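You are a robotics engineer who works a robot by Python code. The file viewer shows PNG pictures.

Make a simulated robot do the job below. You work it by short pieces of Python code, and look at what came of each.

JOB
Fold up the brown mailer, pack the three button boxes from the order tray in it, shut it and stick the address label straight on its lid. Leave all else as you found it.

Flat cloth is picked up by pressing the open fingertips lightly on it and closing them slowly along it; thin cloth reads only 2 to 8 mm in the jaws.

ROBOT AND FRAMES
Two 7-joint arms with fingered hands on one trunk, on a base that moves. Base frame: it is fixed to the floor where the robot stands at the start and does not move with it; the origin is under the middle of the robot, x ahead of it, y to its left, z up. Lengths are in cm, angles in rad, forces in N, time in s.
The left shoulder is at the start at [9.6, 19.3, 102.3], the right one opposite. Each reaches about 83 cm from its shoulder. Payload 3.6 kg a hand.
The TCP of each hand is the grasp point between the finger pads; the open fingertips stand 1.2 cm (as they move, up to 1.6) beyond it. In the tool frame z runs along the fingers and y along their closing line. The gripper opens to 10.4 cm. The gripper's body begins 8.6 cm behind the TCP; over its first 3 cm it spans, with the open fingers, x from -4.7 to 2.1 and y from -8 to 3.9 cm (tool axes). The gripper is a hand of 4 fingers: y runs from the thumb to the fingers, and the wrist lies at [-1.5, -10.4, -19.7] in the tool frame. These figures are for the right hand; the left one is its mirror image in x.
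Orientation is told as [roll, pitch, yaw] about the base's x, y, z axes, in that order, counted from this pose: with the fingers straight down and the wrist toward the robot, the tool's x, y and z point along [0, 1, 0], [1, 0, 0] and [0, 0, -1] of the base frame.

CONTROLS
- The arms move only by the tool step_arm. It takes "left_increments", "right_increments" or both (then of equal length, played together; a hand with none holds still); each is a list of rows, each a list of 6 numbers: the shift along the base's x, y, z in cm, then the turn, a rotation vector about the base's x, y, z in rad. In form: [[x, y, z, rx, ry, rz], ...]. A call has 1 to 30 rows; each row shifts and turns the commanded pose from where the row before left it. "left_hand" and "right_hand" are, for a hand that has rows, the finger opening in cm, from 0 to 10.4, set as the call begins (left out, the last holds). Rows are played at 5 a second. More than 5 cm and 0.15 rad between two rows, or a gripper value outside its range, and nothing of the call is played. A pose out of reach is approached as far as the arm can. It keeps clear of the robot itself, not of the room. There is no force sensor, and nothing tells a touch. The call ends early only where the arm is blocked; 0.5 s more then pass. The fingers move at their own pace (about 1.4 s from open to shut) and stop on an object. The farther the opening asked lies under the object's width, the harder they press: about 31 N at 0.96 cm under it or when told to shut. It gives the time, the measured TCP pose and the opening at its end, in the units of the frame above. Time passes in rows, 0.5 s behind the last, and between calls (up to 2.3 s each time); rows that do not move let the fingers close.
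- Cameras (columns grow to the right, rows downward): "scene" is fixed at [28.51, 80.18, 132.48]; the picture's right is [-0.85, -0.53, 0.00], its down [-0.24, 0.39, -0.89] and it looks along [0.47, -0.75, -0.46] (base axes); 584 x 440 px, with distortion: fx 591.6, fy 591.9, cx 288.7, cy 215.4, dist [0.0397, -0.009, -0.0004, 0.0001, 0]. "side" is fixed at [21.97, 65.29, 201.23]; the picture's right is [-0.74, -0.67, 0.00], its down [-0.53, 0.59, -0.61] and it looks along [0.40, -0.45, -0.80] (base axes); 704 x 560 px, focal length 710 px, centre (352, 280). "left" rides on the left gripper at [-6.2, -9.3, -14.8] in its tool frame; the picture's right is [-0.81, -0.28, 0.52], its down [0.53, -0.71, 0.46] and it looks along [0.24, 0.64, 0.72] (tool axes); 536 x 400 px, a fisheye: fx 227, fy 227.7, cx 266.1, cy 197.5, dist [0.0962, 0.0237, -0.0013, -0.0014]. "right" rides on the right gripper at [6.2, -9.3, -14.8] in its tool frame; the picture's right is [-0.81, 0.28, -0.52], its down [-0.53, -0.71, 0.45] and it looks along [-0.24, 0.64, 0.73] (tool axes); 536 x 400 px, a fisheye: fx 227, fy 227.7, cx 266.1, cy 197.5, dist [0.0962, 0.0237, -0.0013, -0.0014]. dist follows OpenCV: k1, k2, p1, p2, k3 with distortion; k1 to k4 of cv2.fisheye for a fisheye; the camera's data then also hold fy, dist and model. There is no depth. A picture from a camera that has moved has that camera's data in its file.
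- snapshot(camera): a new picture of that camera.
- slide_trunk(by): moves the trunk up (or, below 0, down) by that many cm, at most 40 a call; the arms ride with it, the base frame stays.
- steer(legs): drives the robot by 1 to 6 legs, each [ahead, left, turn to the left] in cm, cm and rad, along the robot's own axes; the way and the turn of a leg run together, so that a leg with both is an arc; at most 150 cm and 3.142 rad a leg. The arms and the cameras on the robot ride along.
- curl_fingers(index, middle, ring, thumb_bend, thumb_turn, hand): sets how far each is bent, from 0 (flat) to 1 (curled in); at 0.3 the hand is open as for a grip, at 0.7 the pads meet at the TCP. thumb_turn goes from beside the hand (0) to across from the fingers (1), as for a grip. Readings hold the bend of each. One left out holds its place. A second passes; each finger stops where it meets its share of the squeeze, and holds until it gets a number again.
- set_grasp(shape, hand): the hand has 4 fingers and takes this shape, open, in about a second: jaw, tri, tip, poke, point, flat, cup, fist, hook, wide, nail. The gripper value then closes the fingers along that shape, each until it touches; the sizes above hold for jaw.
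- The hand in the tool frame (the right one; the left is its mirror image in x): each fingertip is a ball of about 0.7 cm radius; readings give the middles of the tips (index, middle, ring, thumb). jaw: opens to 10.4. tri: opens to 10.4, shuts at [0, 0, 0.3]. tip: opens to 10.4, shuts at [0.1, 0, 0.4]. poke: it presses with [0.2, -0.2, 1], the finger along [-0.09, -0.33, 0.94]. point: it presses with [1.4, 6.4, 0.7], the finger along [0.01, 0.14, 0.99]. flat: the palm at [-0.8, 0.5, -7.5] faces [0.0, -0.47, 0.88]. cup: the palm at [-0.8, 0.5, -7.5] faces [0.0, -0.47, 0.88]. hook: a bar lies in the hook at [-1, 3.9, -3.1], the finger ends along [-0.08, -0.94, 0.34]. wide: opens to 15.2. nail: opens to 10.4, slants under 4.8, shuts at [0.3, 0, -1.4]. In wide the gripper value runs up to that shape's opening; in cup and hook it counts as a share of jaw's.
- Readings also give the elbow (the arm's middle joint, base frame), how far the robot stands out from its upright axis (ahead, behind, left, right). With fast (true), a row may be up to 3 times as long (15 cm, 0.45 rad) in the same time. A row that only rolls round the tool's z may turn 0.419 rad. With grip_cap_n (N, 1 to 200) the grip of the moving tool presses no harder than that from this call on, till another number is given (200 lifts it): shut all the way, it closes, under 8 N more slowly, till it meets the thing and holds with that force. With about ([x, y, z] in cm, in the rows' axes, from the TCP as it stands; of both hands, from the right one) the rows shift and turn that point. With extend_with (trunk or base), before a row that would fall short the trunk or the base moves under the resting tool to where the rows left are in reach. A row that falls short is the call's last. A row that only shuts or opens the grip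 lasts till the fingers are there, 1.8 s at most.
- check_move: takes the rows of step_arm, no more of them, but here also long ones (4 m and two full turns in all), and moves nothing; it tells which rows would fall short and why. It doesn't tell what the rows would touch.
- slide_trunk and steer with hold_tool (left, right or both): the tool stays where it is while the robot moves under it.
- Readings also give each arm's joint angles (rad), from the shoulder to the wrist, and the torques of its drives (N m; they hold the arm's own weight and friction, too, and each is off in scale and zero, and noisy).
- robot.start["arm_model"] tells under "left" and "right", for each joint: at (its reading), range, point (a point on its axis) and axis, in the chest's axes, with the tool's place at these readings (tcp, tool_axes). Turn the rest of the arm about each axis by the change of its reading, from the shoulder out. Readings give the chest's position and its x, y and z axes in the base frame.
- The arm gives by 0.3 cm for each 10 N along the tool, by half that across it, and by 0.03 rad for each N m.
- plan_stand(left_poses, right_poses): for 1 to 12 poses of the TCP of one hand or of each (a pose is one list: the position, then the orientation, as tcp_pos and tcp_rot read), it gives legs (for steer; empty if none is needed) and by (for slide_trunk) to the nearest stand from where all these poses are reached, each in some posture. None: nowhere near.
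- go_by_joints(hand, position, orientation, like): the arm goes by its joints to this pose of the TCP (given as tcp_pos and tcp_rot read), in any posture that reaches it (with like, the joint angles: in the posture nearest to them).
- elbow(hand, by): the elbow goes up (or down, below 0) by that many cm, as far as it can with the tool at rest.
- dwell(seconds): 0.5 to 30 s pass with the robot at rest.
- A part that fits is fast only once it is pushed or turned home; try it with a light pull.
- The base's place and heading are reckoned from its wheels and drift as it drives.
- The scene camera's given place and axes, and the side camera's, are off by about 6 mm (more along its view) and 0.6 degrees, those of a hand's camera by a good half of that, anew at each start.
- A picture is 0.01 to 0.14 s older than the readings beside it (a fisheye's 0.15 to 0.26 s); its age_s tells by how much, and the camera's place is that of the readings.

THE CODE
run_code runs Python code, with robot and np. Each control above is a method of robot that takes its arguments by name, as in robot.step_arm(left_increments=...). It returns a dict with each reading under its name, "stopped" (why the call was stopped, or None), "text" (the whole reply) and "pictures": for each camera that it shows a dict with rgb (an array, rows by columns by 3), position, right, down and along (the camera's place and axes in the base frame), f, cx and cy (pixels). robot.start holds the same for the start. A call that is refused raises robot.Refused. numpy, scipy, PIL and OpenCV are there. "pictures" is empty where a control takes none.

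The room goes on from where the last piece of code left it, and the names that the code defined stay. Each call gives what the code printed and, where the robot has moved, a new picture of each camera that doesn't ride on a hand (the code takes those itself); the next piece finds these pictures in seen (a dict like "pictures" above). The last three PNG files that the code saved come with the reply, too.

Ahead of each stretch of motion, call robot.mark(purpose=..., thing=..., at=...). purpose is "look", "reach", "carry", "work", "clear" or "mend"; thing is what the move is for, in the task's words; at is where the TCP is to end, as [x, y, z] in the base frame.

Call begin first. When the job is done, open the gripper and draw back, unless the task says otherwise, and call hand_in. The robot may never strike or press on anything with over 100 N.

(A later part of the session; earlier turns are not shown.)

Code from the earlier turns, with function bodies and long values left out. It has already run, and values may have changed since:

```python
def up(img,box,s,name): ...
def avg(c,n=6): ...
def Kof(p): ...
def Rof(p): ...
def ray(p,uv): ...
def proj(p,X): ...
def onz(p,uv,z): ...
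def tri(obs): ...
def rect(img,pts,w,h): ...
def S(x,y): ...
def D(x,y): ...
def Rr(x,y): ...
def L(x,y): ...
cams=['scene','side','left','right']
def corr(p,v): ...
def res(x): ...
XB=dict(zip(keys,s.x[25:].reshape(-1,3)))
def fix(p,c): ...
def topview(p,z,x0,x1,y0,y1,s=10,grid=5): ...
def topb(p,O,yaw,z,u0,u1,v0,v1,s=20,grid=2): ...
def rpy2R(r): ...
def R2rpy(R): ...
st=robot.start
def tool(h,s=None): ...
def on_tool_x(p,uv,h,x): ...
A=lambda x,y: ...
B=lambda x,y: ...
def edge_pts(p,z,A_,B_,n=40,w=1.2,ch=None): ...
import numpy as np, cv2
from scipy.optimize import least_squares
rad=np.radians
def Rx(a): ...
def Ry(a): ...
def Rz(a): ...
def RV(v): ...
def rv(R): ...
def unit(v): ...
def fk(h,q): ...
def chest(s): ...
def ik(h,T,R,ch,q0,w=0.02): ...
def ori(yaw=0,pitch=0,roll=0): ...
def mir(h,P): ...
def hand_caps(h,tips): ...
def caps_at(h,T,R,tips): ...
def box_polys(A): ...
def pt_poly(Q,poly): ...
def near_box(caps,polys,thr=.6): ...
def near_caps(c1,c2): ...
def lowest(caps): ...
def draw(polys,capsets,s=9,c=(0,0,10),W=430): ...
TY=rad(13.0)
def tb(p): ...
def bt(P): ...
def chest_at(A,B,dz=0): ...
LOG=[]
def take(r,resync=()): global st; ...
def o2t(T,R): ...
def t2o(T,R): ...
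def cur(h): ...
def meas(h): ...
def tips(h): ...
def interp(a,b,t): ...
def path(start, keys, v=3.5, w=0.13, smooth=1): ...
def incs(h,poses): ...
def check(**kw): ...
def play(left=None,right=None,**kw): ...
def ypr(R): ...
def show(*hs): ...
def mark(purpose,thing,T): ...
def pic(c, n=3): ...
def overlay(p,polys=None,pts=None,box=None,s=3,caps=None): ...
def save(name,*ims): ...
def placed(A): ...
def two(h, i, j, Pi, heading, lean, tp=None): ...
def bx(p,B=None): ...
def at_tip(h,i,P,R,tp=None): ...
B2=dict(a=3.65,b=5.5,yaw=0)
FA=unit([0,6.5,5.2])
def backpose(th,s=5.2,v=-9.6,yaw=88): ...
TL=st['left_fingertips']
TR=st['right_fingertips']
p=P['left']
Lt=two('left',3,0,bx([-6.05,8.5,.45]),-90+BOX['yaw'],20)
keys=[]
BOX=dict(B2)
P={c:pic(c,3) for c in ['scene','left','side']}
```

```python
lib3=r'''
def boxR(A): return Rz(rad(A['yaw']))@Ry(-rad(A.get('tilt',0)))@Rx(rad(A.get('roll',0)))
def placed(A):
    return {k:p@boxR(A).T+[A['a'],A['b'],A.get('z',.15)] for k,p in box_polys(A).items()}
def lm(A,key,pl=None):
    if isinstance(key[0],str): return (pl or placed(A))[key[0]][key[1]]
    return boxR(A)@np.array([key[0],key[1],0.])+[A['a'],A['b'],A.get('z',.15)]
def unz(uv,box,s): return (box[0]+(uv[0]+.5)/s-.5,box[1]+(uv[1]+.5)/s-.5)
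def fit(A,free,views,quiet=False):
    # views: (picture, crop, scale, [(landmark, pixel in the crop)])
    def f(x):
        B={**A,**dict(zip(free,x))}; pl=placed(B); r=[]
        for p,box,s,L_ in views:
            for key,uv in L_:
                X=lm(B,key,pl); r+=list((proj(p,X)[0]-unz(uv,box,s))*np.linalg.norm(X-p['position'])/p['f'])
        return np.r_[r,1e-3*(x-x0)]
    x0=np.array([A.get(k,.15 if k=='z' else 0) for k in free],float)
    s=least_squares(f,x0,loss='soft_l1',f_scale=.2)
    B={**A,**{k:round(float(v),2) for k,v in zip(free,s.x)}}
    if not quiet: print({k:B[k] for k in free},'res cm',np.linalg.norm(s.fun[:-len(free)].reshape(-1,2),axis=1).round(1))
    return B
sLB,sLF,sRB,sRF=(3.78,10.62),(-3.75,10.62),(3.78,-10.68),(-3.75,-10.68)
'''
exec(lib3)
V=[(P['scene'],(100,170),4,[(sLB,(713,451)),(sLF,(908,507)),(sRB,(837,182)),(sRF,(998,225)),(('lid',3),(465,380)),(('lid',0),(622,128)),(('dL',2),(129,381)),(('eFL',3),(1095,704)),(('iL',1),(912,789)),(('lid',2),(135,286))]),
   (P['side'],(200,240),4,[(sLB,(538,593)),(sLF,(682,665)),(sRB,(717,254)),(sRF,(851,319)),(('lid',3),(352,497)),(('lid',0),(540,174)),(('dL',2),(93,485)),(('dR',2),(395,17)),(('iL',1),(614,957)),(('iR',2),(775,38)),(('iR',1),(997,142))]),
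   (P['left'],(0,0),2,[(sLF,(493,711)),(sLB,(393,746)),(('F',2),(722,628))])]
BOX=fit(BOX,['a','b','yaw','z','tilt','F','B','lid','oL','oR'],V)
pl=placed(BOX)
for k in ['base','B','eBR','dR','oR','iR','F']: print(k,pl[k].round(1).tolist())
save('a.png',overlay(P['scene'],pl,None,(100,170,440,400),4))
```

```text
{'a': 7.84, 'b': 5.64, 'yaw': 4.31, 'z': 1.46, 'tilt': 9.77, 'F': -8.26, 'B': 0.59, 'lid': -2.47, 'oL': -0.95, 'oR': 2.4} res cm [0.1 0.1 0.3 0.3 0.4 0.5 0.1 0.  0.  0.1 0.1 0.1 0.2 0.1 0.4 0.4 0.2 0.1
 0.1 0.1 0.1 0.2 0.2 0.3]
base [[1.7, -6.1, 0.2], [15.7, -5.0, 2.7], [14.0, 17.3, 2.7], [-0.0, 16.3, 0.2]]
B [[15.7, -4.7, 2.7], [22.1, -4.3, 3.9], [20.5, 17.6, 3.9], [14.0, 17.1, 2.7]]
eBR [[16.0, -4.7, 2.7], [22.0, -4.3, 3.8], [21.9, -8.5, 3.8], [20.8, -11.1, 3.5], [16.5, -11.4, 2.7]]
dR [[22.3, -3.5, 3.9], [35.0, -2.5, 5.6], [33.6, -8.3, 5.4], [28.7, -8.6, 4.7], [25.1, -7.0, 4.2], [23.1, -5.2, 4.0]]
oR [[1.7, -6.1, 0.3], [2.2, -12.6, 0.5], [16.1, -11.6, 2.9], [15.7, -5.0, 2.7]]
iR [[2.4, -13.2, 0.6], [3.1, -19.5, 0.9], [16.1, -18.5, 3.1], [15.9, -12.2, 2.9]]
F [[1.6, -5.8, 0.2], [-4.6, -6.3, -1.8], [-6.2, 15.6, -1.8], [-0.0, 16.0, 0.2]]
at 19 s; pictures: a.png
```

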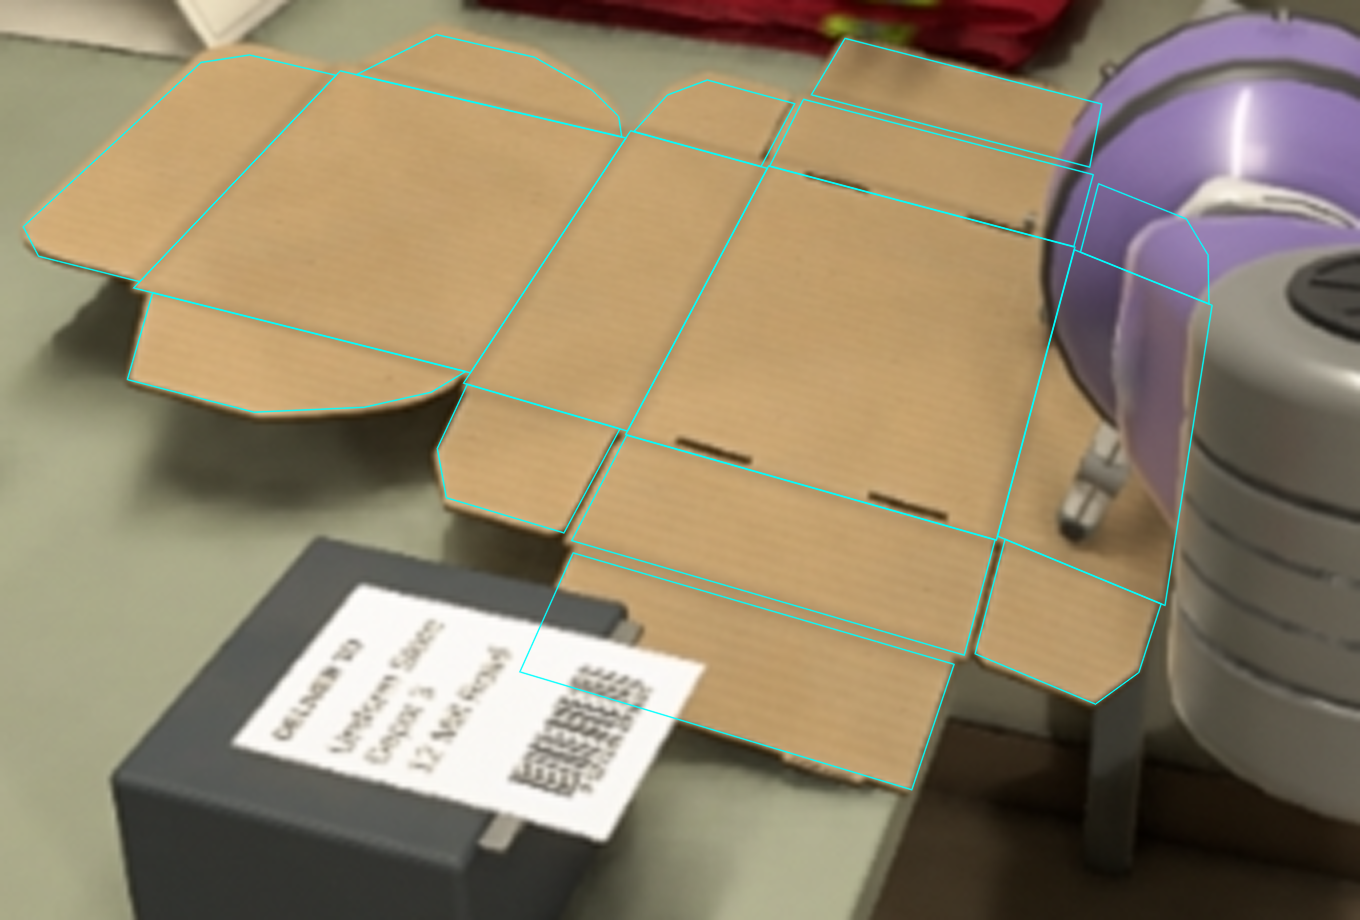

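```python
Bflat={k:BOX[k] for k in('a','b','yaw')}; Bflat['a']=7.95
def spat(v,yaw,pitch=8,s=4.6,z=1.3):
    P_=bx([7.15+s,v,z],Bflat); return at_tip('right',0,P_,ori(yaw,pitch))
pl=placed(BOX)
for v,yaw in [(-20,80),(-17,83),(-14,86),(-11.5,88),(-9.4,90)]:
    T,R=spat(v,yaw); cr=caps_at('right',T,R,TR); print(v,lowest(cr),near_box(cr,pl,.4),[round(min(a[2],b[2])-r,1) for n,a,b,r in cr if n in('heel','flange','cam')])
for sh in (5,6,7):
    ks=[spat(-21,80,z=4),spat(-20,80),spat(-14,86),spat(-9.4,90)]
    print(sh); check(right=path(cur('right'),[(T-[sh,0,0],R) for T,R in ks]))
    c=cur('left'); check(left=[(c[0]-[sh,0,0],c[1])])
```

```text
-20 (0.25, 'middle2') {('thumb2', 'iR'): 0.3} [np.float64(6.0), np.float64(6.0), np.float64(6.9), np.float64(9.5)]
-17 (0.25, 'middle2') {} [np.float64(6.0), np.float64(6.0), np.float64(6.9), np.float64(9.5)]
-14 (0.25, 'middle2') {('index1', 'eBR'): -0.7, ('index2', 'eBR'): -0.6} [np.float64(6.0), np.float64(6.0), np.float64(6.9), np.float64(9.5)]
-11.5 (0.25, 'middle2') {('index1', 'eBR'): -0.8, ('index2', 'eBR'): -0.6, ('middle1', 'eBR'): -0.0, ('middle2', 'eBR'): 0.1, ('thumb2', 'eBR'): -0.8} [np.float64(6.0), np.float64(6.0), np.float64(6.9), np.float64(9.5)]
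-9.4 (0.25, 'middle2') {('index1', 'eBR'): -0.8, ('index2', 'B'): 0.4, ('index2', 'eBR'): -0.6, ('middle1', 'eBR'): -0.1, ('middle1', 'dR'): 0.0, ('middle2', 'eBR'): 0.1, ('middle2', 'dR'): 0.1, ('ring1', 'dR'): -0.5, ('ring2', 'dR'): -0.1, ('thumb2', 'eBR'): -0.8} [np.float64(6.0), np.float64(6.0), np.float64(6.9), np.float64(9.5)]
5
right right hand would fall short: row 4, 9, 10 (row 4: joint 2 at its end (1 is at the shoulder); short by 1.8 cm and 0.035 rad; another posture of the arm reaches the last pose; with extend_with the robot looks for a place from which the rows are in reach)
right fingertips at the last pose, as now bent (base frame): [[76.9, 0.3, 81.6], [78.7, 1.8, 81.2], [81.1, 1.4, 81.6], [75.5, -6.0, 83.2]]
left every row is in reach
left fingertips at the last pose, as now bent (base frame): [[53.6, 1.2, 80.1], [55.3, 0.9, 80.8], [56.7, 1.2, 81.7], [50.8, 11.9, 80.3]]
6
right right hand would fall short: row 10 (row 10: joint 2 at its end (1 is at the shoulder); short by 1.7 cm and 0.035 rad; another posture of the arm reaches the last pose; with extend_with the robot looks for a place from which the rows are in reach)
right fingertips at the last pose, as now bent (base frame): [[75.9, 0.1, 81.6], [77.7, 1.6, 81.2], [80.2, 1.2, 81.6], [74.6, -6.2, 83.2]]
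left every row is in reach
left fingertips at the last pose, as now bent (base frame): [[52.6, 0.9, 80.1], [54.3, 0.6, 80.8], [55.8, 1.0, 81.7], [49.9, 11.7, 80.3]]
7
right every row is in reach
right fingertips at the last pose, as now bent (base frame): [[74.9, -0.2, 81.6], [76.7, 1.3, 81.2], [79.2, 0.9, 81.6], [73.6, -6.4, 83.2]]
left every row is in reach
left fingertips at the last pose, as now bent (base frame): [[51.6, 0.7, 80.1], [53.4, 0.4, 80.8], [54.8, 0.7, 81.7], [48.9, 11.5, 80.3]]
at 19 s; pictures: scene, side
```

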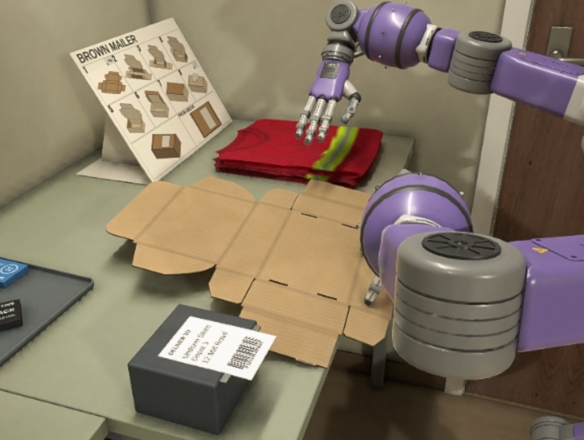

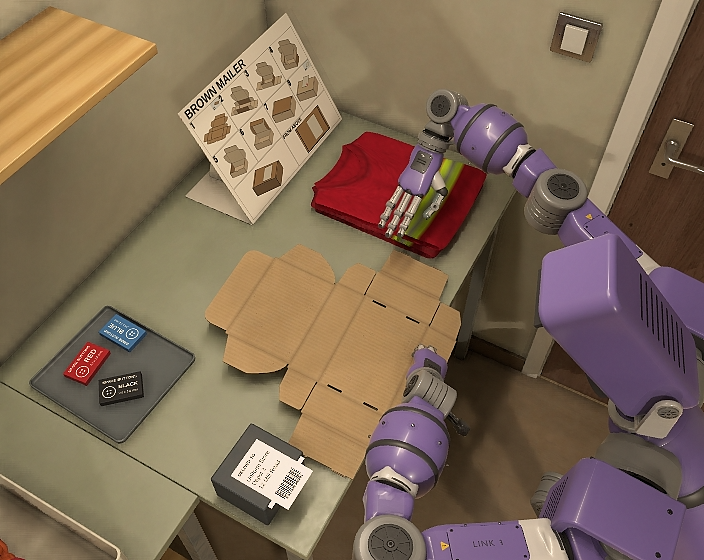

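```python
mark('reach','back wall of the brown mailer',spat(-9,90)[0])
before=meas('left')
r=take(robot.steer(legs=[[7.5,1.0,0]],hold_tool='left'),('left','right')); show()
print(st['robot x, y, heading'],meas('left')[0]-before[0])
P={c:pic(c,3) for c in cams}
pl=placed(BOX)
save('a.png',overlay(P['scene'],pl,np.vstack([tips('left'),tips('right')]),(100,70,440,400),3))
save('b.png',overlay(P['left'],pl,tips('right'),None,2))
save('c.png',overlay(P['right'],pl,None,None,2))
```

```text
left tcp [-2.25  7.99  0.47] ypr [-87.4   1.8  20.2] err [0. 0. 0.] [0. 0. 0.] open 10.12 jaw [0.36, 0.3, 0.3, 0.3, 0.97]
   tips [[-2.47, 2.95, -0.09], [-0.81, 2.17, 0.59], [0.64, 2.13, 1.61], [-2.6, 13.94, 0.07]] tool [[-0.67, 5.0, 0.52], [1.08, 5.88, 0.46], [2.79, 6.02, 0.01], [-0.14, -5.97, 0.18]]
   q [-0.85, 2.443, 1.342, 2.417, 0.925, -0.836, 0.346] tq [10.25, 0.31, 4.72, 0.17, -0.27, -0.05, -0.07] elbow [-6. 47. 24.]
right tcp [ 20.94 -24.03  10.98] ypr [84.5 -0.2 -0.2] err [0. 0. 0.] [0. 0. 0.] open 5.08 fingers [0.0, 0.0, 0.01, 0.97, 0.06]
   tips [[20.73, -14.34, 13.26], [22.92, -13.58, 12.79], [25.09, -14.66, 13.3], [17.54, -19.54, 15.91]] tool [[1.13, 9.62, -2.32], [-0.98, 10.59, -1.85], [-3.24, 9.72, -2.35], [3.8, 4.13, -4.96]]
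   q [-0.778, 2.56, 1.513, 0.312, 2.231, -1.784, -1.637] tq [16.96, -0.6, 1.25, 0.71, 0.58, 0.02, 0.0] elbow [ -5. -24.  27.]
[18.14, 0.35, 0.224] [-0.20762542 -0.05469631 -0.11      ]
at 22 s; pictures: scene, side, a.png, b.png, c.png
```

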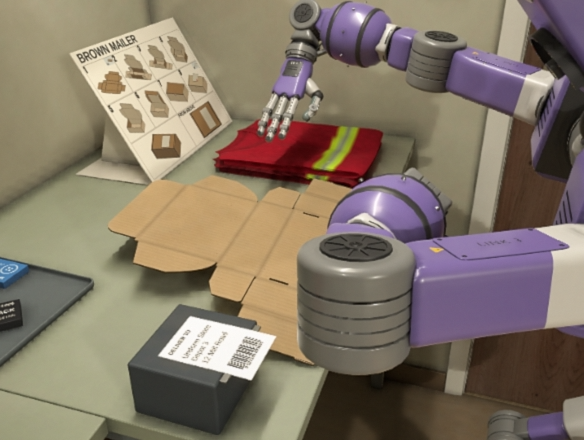

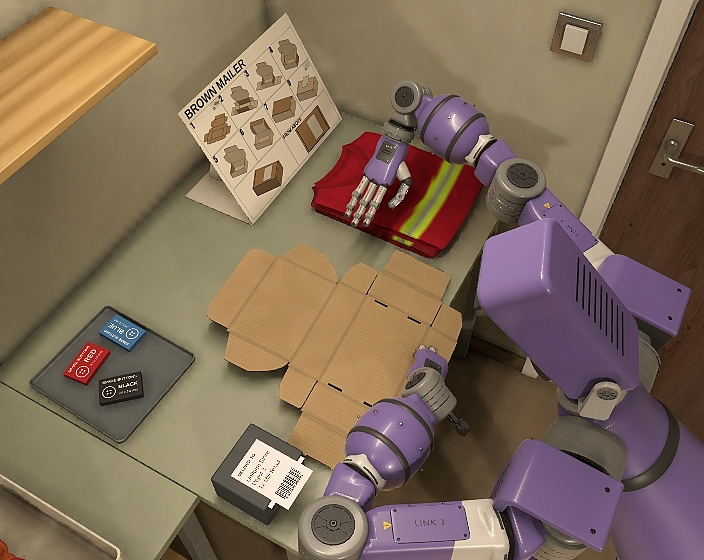

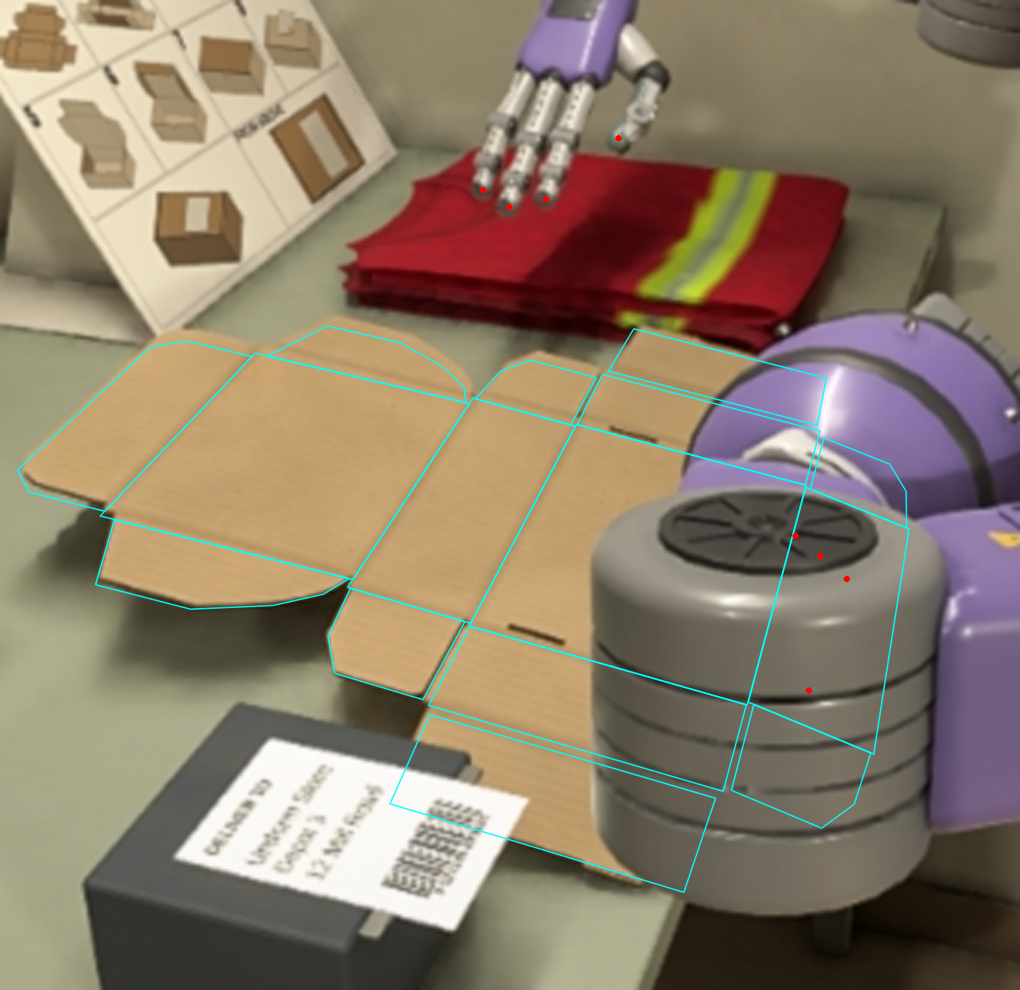

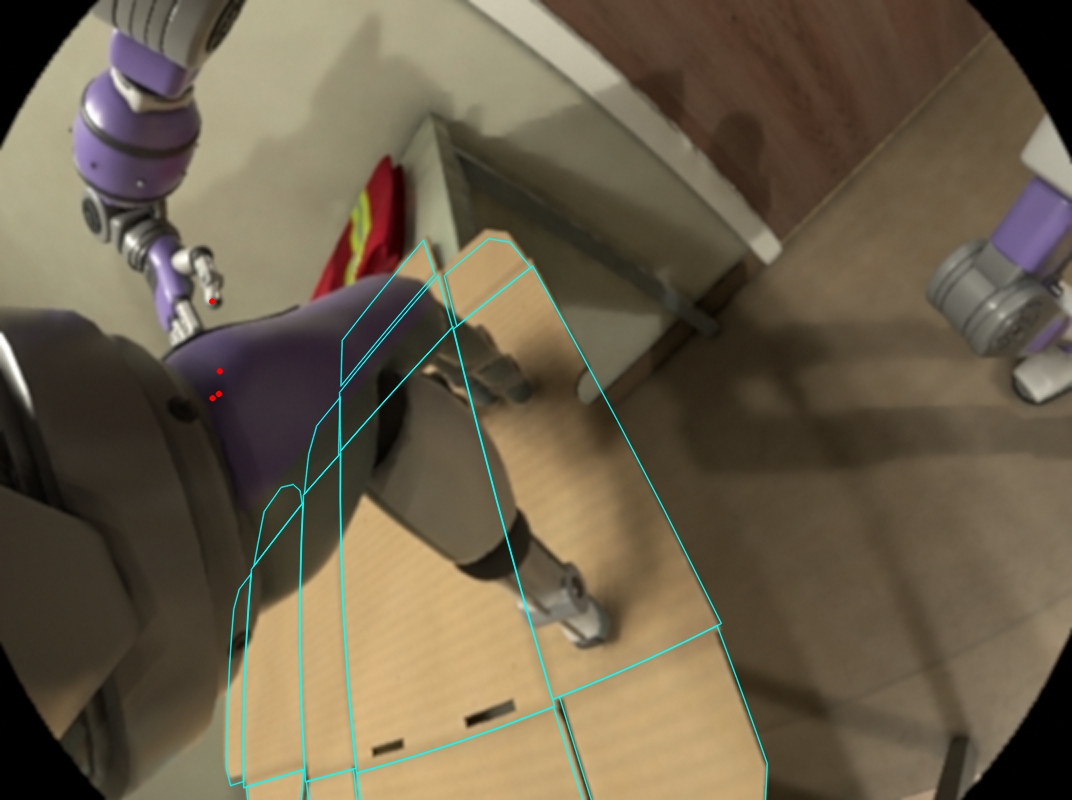

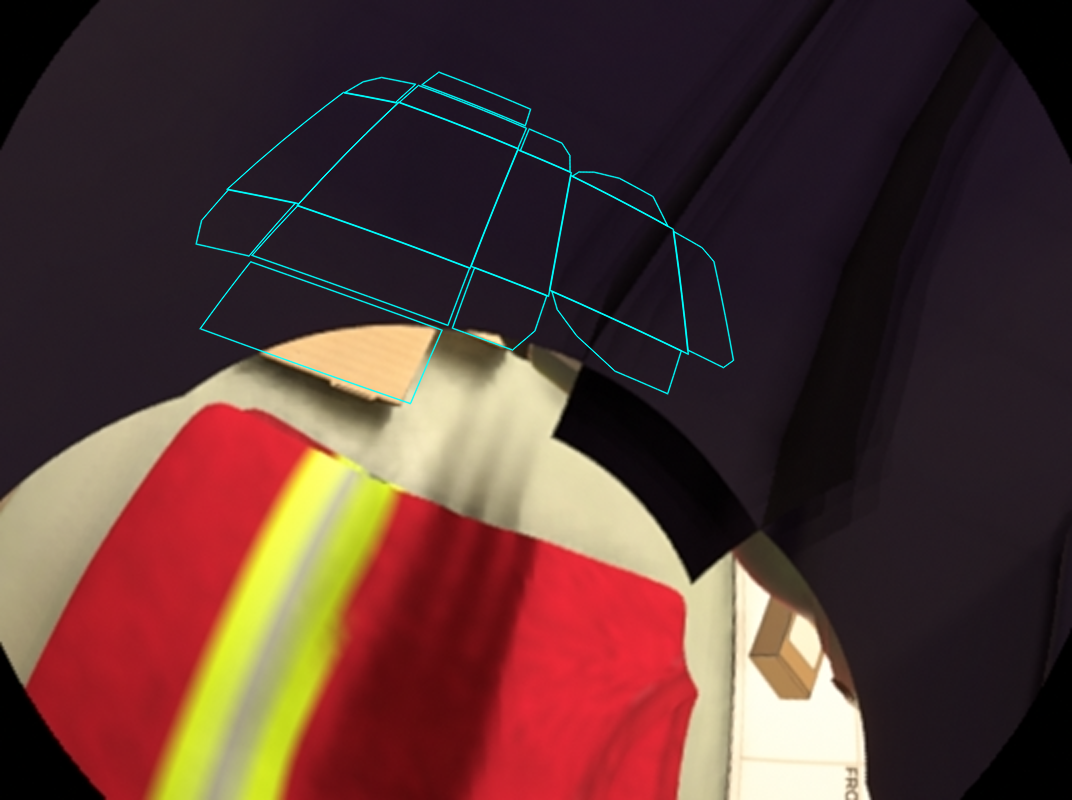

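```python
save('a.png',overlay(P['scene'],None,None,(250,40,340,150),7),overlay(P['side'],None,None,(335,125,425,235),7))
```

```text
at 22 s; pictures: a.png
```

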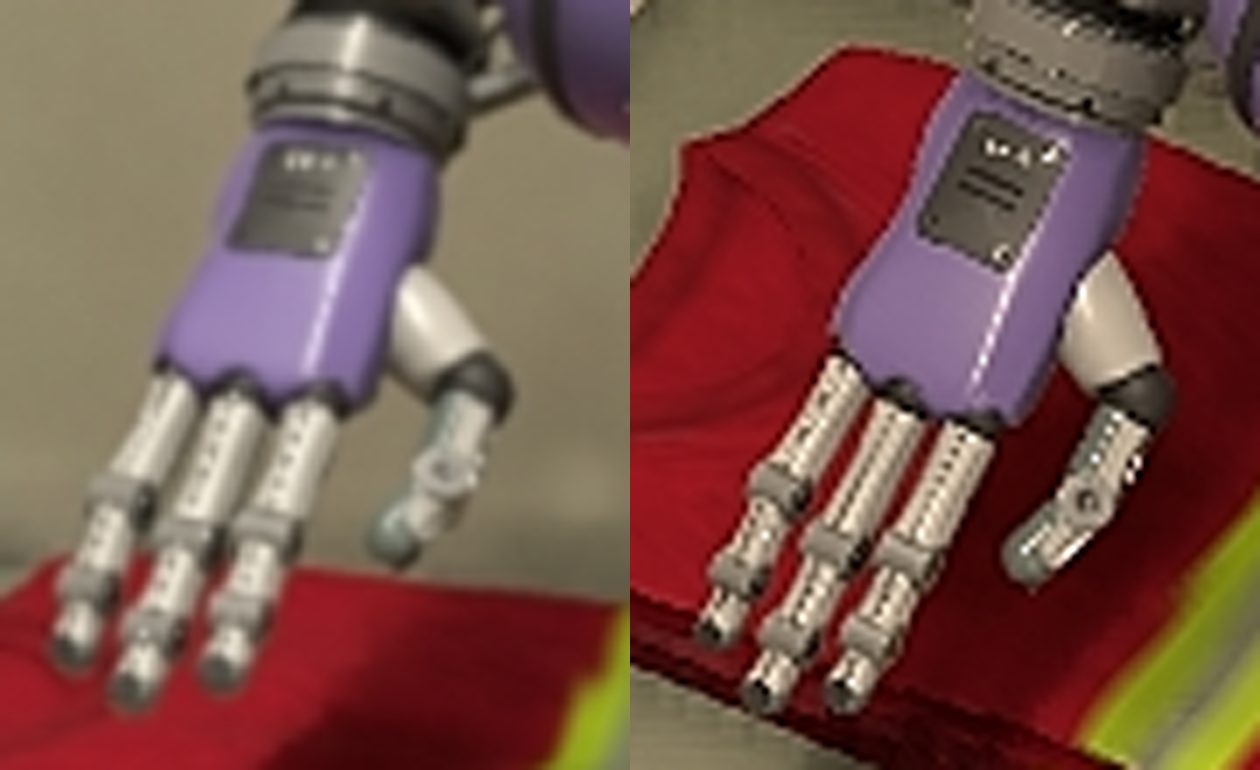

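```python
T,R=meas('right')
for n,u1,u2 in [('tip',(398,535),(1033,558)),('IP',(448,473),(1095,497)),('MCP',(478,392),(1135,400)),('base',(405,315),(1093,300)),('iMCP',(312,402),(968,425)),('iPIP',(268,535),(912,557)),('itip',(226,660),(848,682)),('mMCP',(235,388),(900,392)),('rMCP',(178,372),(848,358))]:
    X,e=tri([(P['scene'],unz(u1,(250,40),7)),(P['side'],unz((u2[0]-630,u2[1]),(335,125),7))]); print(n,((X-T)@R).round(1))
print(st['right_fingertips'])
```

```text
tip [ 4.2  4.5 -5.1]
IP [ 4.9  2.5 -6.3]
MCP [ 4.6 -0.2 -7.8]
base [ 2.  -1.6 -9.3]
iMCP [ 1.3  3.8 -8.2]
iPIP [ 1.3  6.7 -5.4]
itip [ 1.4  9.9 -2.9]
mMCP [-1.   3.9 -8.4]
rMCP [-2.8  3.8 -8.6]
[[1.13, 9.62, -2.32], [-0.98, 10.59, -1.85], [-3.24, 9.72, -2.35], [3.8, 4.13, -4.96]]
at 22 s; pictures: none, as the robot has not moved
```

```python
_hc=hand_caps
def hand_caps(h,tips_):
    C=_hc(h,tips_); t=mir(h,tips_)[3]
    if t[0]>3:
        C=[c for c in C if not c[0].startswith('thumb')]
        m,ip,b=np.array([4.4,-.4,-7.5]),np.array([4.7,2.3,-6.]),np.array([1.8,-1.8,-9.2])
        C+=[('thumb1',mir(h,b),mir(h,m),1.2),('thumb2',mir(h,m),mir(h,ip),.95),('thumb3',mir(h,ip),mir(h,t),.8)]
    return C
TR=st['right_fingertips']
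def tilted(tau,**k):
    t=rad(tau); return {**Bflat,'a':0.7+7.15*np.cos(t),'z':.2+7.15*np.sin(t)+.02*tau,'tilt':tau,**k}
def rh(P_,yaw,pitch,rho): return at_tip('right',0,P_,ori(yaw,pitch)@RV(-FA*rad(rho)),TR)
K=[rh([20.6,-15,6],84,8,15),rh([20.6,-13.3,2.2],86,12,24),rh([20.3,-7,2.0],88,13,26),rh([20.0,-3,2.4],90,15,28),rh([19.9,-2.6,4.6],90,22,28)]
pl=placed(tilted(22,F=-8))
for T,R in path(K[0],K[1:],v=2,smooth=0):
    cr=caps_at('right',T,R,TR); print((T+R@TR[0]).round(1),lowest(cr),near_box(cr,pl,.5),[float(round(min(a[2],b[2])-r,1)) for n,a,b,r in cr if n in('heel','flange','cam')])
check(right=path(cur('right'),K))
save('a.png',draw(pl,[caps_at('left',*cur('left'),TL),cr],7,(10,0,10)))
```

```text
[ 20.6 -14.4   4.8] (4.04, 'index2') {} [9.5, 10.1, 10.7, 11.2]
[ 20.6 -13.8   3.5] (2.77, 'index2') {} [8.0, 8.7, 9.2, 9.2]
[ 20.6 -13.3   2.2] (1.48, 'index2') {} [6.5, 7.3, 7.6, 7.2]
[ 20.5 -11.7   2.2] (1.43, 'index2') {} [6.4, 7.2, 7.5, 7.0]
[ 20.4 -10.1   2.1] (1.38, 'index2') {} [6.3, 7.1, 7.4, 6.9]
[20.4 -8.6  2.1] (1.33, 'index2') {} [6.2, 7.1, 7.3, 6.7]
[20.3 -7.   2. ] (1.28, 'index2') {} [6.1, 7.0, 7.2, 6.5]
[20.2 -5.7  2.1] (1.42, 'index2') {} [6.1, 7.0, 7.2, 6.3]
[20.1 -4.3  2.3] (1.55, 'index2') {} [6.1, 7.0, 7.1, 6.2]
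[20.  -3.   2.4] (1.68, 'index2') {('palm', 'eBR'): -0.3} [6.1, 7.0, 7.1, 6.0]
[19.9 -2.6  4.6] (2.9, 'thumb2') {('index1', 'eBR'): 0.0, ('middle1', 'eBR'): 0.5, ('ring1', 'dR'): 0.5, ('palm', 'eBR'): -0.8} [6.4, 7.4, 7.0, 5.4]
right every row is in reach
right fingertips at the last pose, as now bent (base frame): [[81.4, 1.7, 84.8], [82.8, 3.5, 85.7], [85.0, 3.3, 86.8], [81.1, -4.8, 84.0]]
at 22 s; pictures: scene, side, a.png
```

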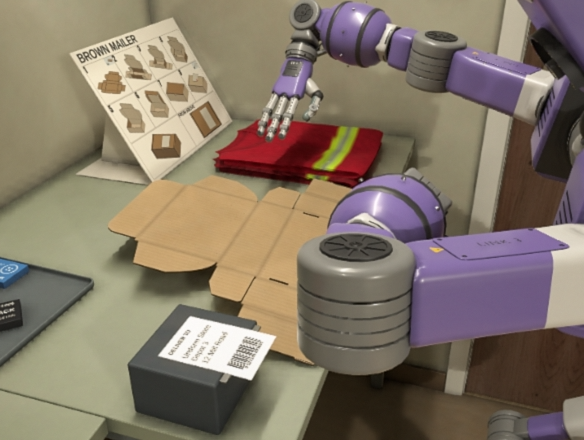

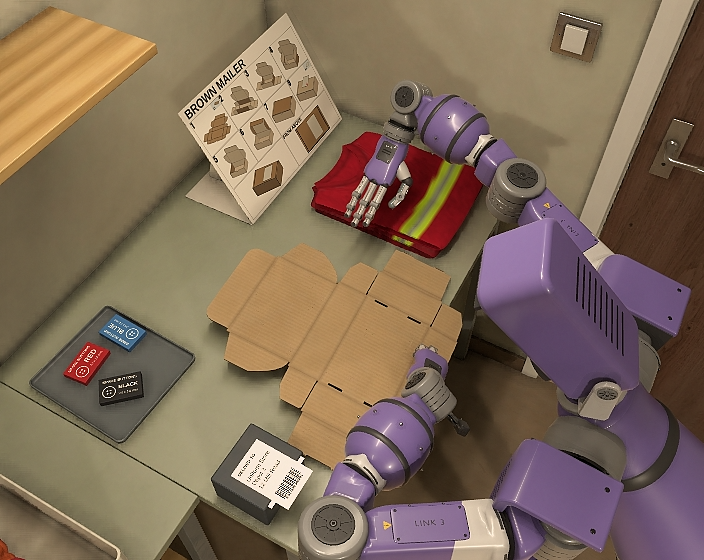

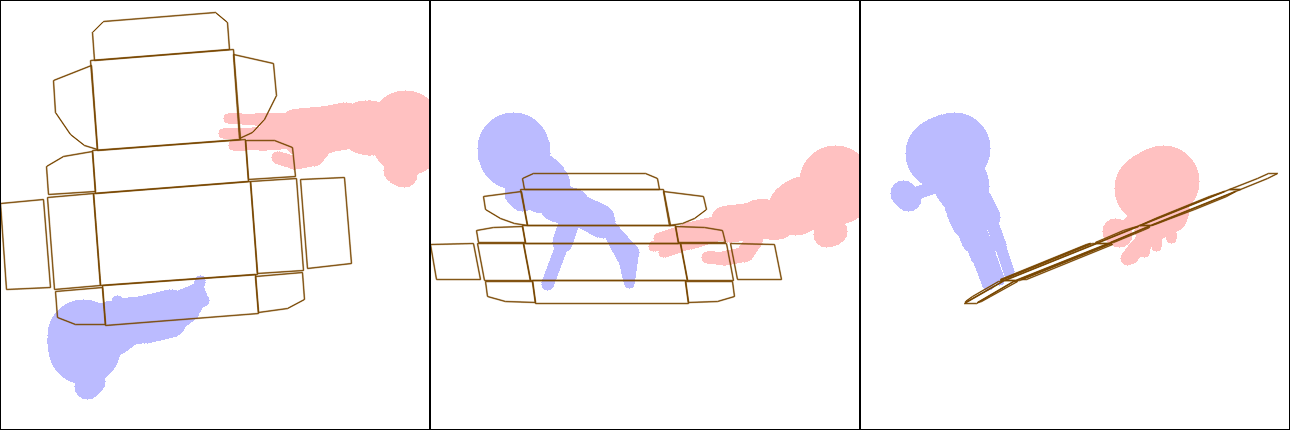

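```python
def about(pose,C,rotvec):
    Q=RV(rotvec); return np.array(C)+Q@(pose[0]-np.array(C)),Q@pose[1]
c=cur('left'); Lk=about(c,[0,0,0],[0,-rad(8),0]); Lk=(Lk[0]+[0,0,-.12],Lk[1])
chk=robot.check_move(left_increments=incs('left',[Lk]))['text']; print(chk)
if 'every row' in chk:
    pR=path(cur('right'),[K[0],(K[1][0],K[1][1],1.5)],v=2.5)
    pL=[interp(c,Lk,(i+1)/len(pR)) for i in range(len(pR))]
    mark('reach','back wall of the brown mailer',K[1][0])
    r=play(left=pL,right=pR); show()
    P={c:pic(c,3) for c in cams}
    pl=placed(tilted(21,F=-8))
    save('a.png',overlay(P['scene'],pl,tips('right'),(100,70,440,400),3))
    save('b.png',overlay(P['left'],pl,tips('right'),None,2))
    save('c.png',overlay(P['side'],pl,tips('right'),(200,170,500,500),3))
```

```text
every row is in reach
left fingertips at the last pose, as now bent (base frame): [[58.4, 2.1, 79.8], [60.0, 1.7, 80.7], [61.3, 2.0, 81.8], [55.8, 12.9, 79.9]]
left tcp [-2.33  8.03  0.38] ypr [-87.7   2.5  28. ] err [-0.03  0.05  0.35] [-0.4  0.1 -0.1] open 10.11 jaw [0.35, 0.3, 0.3, 0.3, 0.97]
   tips [[-2.38, 2.81, -0.03], [-0.92, 2.22, 0.74], [0.38, 2.18, 1.95], [-2.6, 13.98, -0.1]] tool [[-0.53, 5.19, 0.44], [1.08, 5.88, 0.46], [2.79, 6.02, 0.01], [-0.14, -5.97, 0.18]]
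   q [-0.906, 2.447, 1.333, 2.498, 0.677, -0.932, 0.428] tq [9.55, 0.71, 4.52, 0.32, -0.23, 0.15, 0.01] elbow [-6. 47. 23.]
right tcp [ 24.03 -21.72  -0.66] ypr [100.7   9.1 -21.1] err [-0.19  0.27  0.4 ] [-0.2  0.5 -0.1] open 5.13 fingers [0.0, 0.0, 0.01, 0.99, 0.01]
   tips [[20.45, -13.01, 2.59], [22.39, -11.72, 3.06], [24.48, -12.4, 4.19], [17.65, -19.05, 3.17]] tool [[1.13, 9.62, -2.32], [-0.98, 10.59, -1.85], [-3.24, 9.72, -2.35], [4.24, 4.36, -5.04]]
   q [-1.066, 2.571, 1.672, 0.234, 2.381, -1.62, -2.224] tq [14.32, -2.48, 0.11, 0.71, 0.06, 0.05, -0.23] elbow [ -5. -24.  19.]
at 24 s; pictures: scene, side, a.png, b.png, c.png
```

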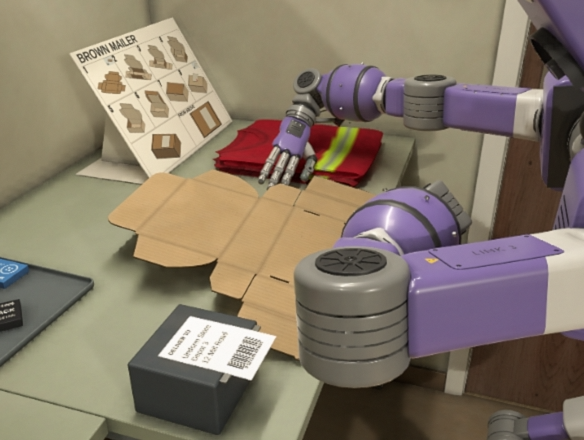

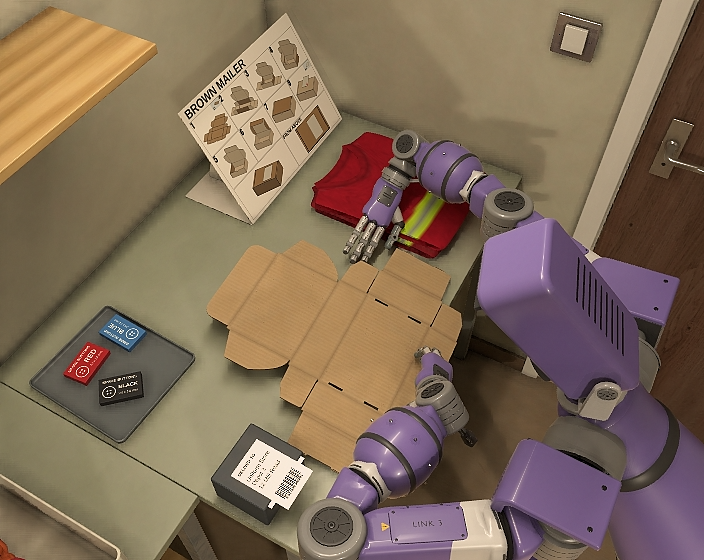

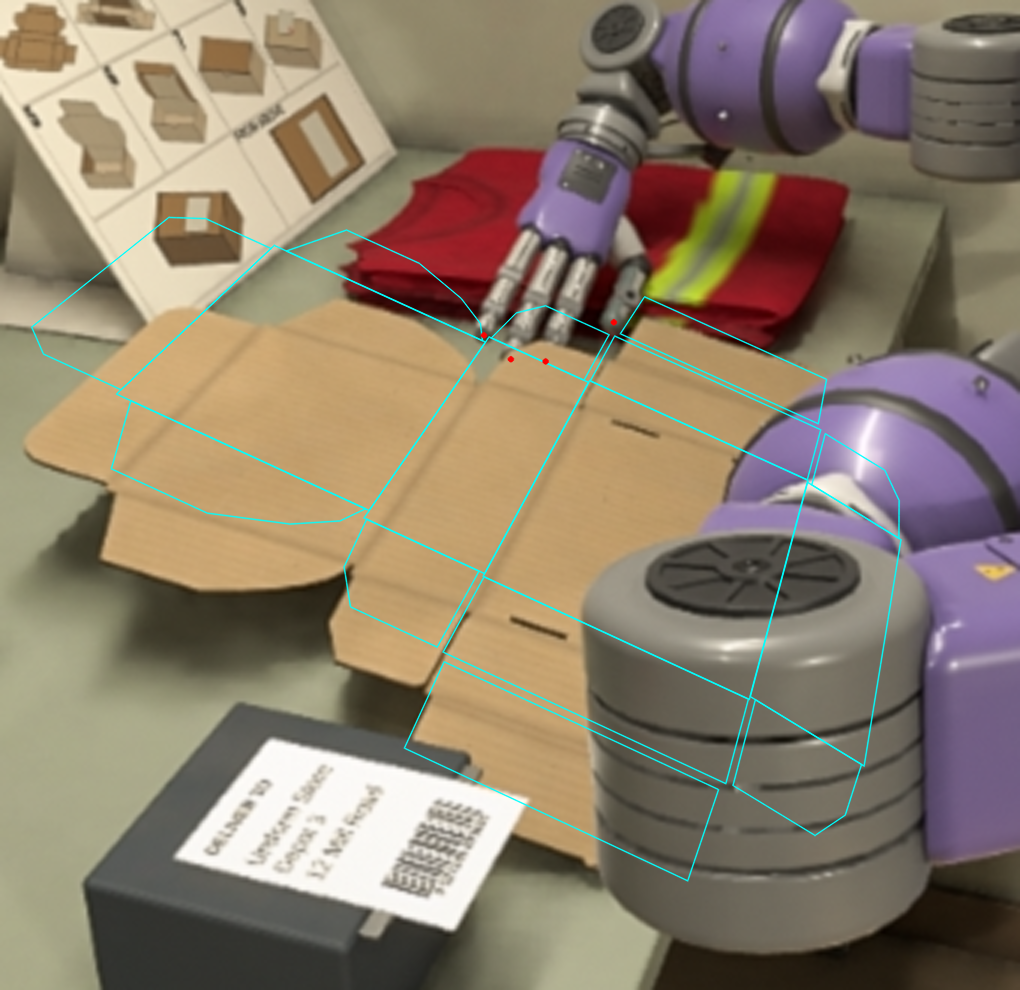

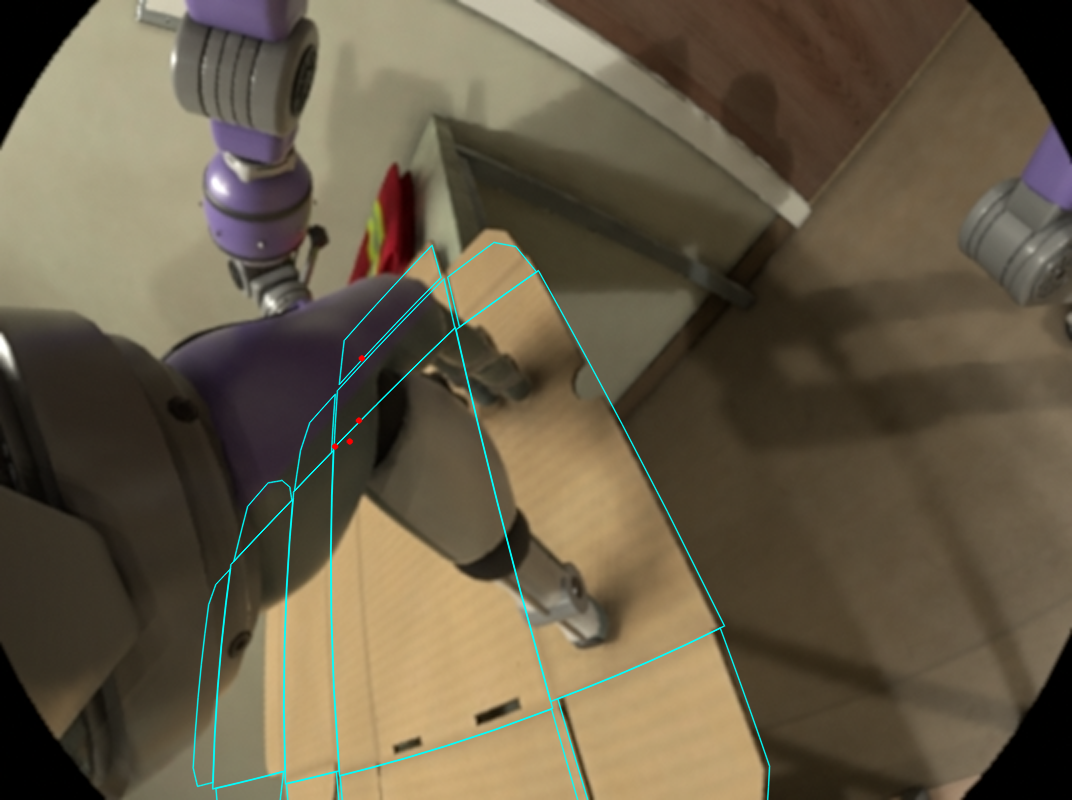

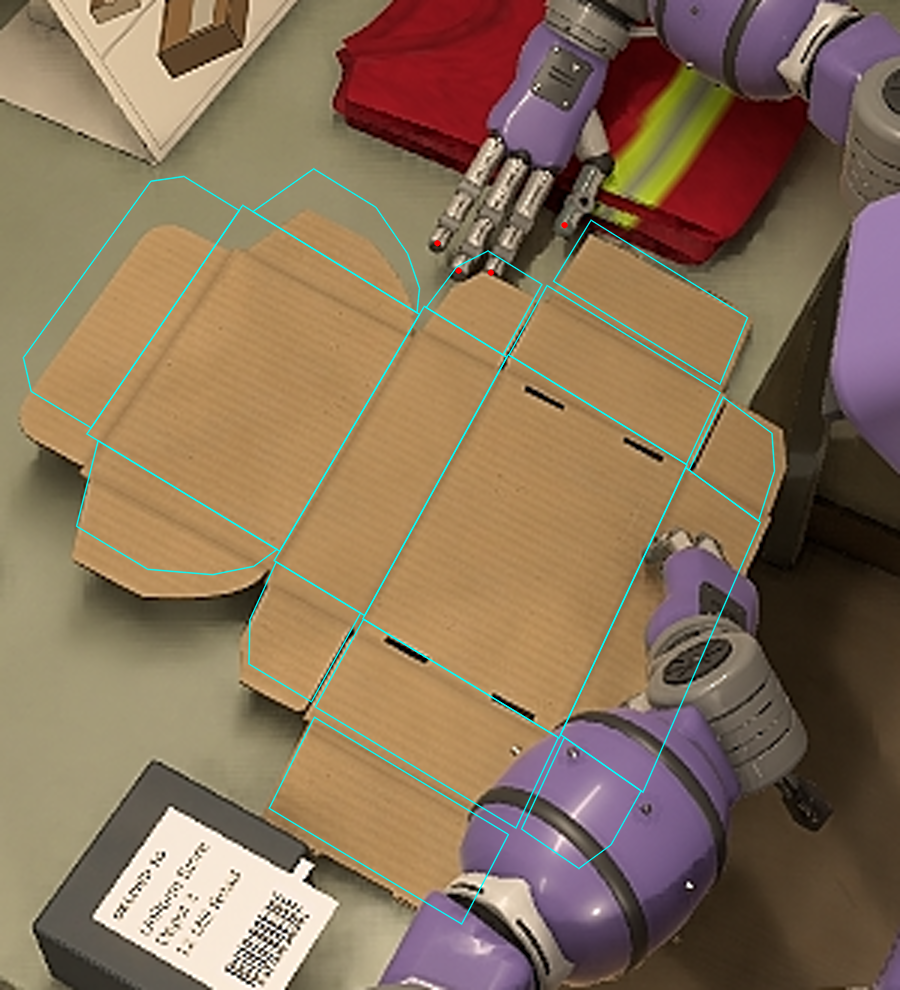

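```python
print([s['chest position'] for s in LOG[-5:]])
c=cur('left')
mark('work','brown mailer: tip its rear up',c[0]+[0,0,-.5])
r=play(left=[(c[0]+[.05,0,-.25],c[1]),(c[0]+[.1,0,-.5],c[1])]); show()
P={c:pic(c,3) for c in cams}
pl=placed(tilted(21,F=-8))
save('a.png',overlay(P['scene'],pl,tips('right'),(100,70,440,400),3))
save('c.png',overlay(P['side'],pl,tips('right'),(200,170,500,500),3))
```

```text
[[18.7, -0.63, 104.0], [18.68, -0.63, 104.0], [18.73, -0.59, 104.27], [25.78, 2.01, 103.98], [25.76, 2.03, 103.99]]
left tcp [-2.23  8.01  0.06] ypr [-87.9   2.6  28.2] err [-0.03  0.02  0.53] [-0.5 -0.1 -0.2] open 9.48 jaw [0.34, 0.3, 0.3, 0.35, 0.98]
   tips [[-2.52, 2.59, -0.38], [-0.94, 2.11, 0.61], [0.45, 2.15, 1.65], [-2.45, 14.0, -0.32]] tool [[-0.76, 5.38, 0.37], [1.07, 5.96, 0.26], [2.79, 6.02, 0.01], [-0.05, -6.0, 0.09]]
   q [-0.918, 2.447, 1.326, 2.491, 0.656, -0.925, 0.428] tq [9.02, 0.45, 3.63, 0.03, 0.02, 0.02, 0.05] elbow [-6. 47. 23.]
right tcp [ 24.04 -21.82  -0.57] ypr [100.5   8.9 -21.1] err [-0.17  0.17  0.49] [-0.4  0.4 -0.3] open 5.86 fingers [0.0, 0.0, 0.01, 0.95, 0.11]
   tips [[20.5, -13.09, 2.65], [22.44, -11.81, 3.12], [24.53, -12.49, 4.25], [16.72, -19.38, 2.74]] tool [[1.13, 9.62, -2.32], [-0.98, 10.59, -1.85], [-3.24, 9.72, -2.35], [5.33, 4.2, -4.95]]
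   q [-1.063, 2.578, 1.67, 0.22, 2.377, -1.621, -2.224] tq [12.84, -2.05, -0.82, 0.61, -0.41, 0.82, -0.43] elbow [ -5. -23.  19.]
at 30 s; pictures: scene, side, a.png, c.png
```

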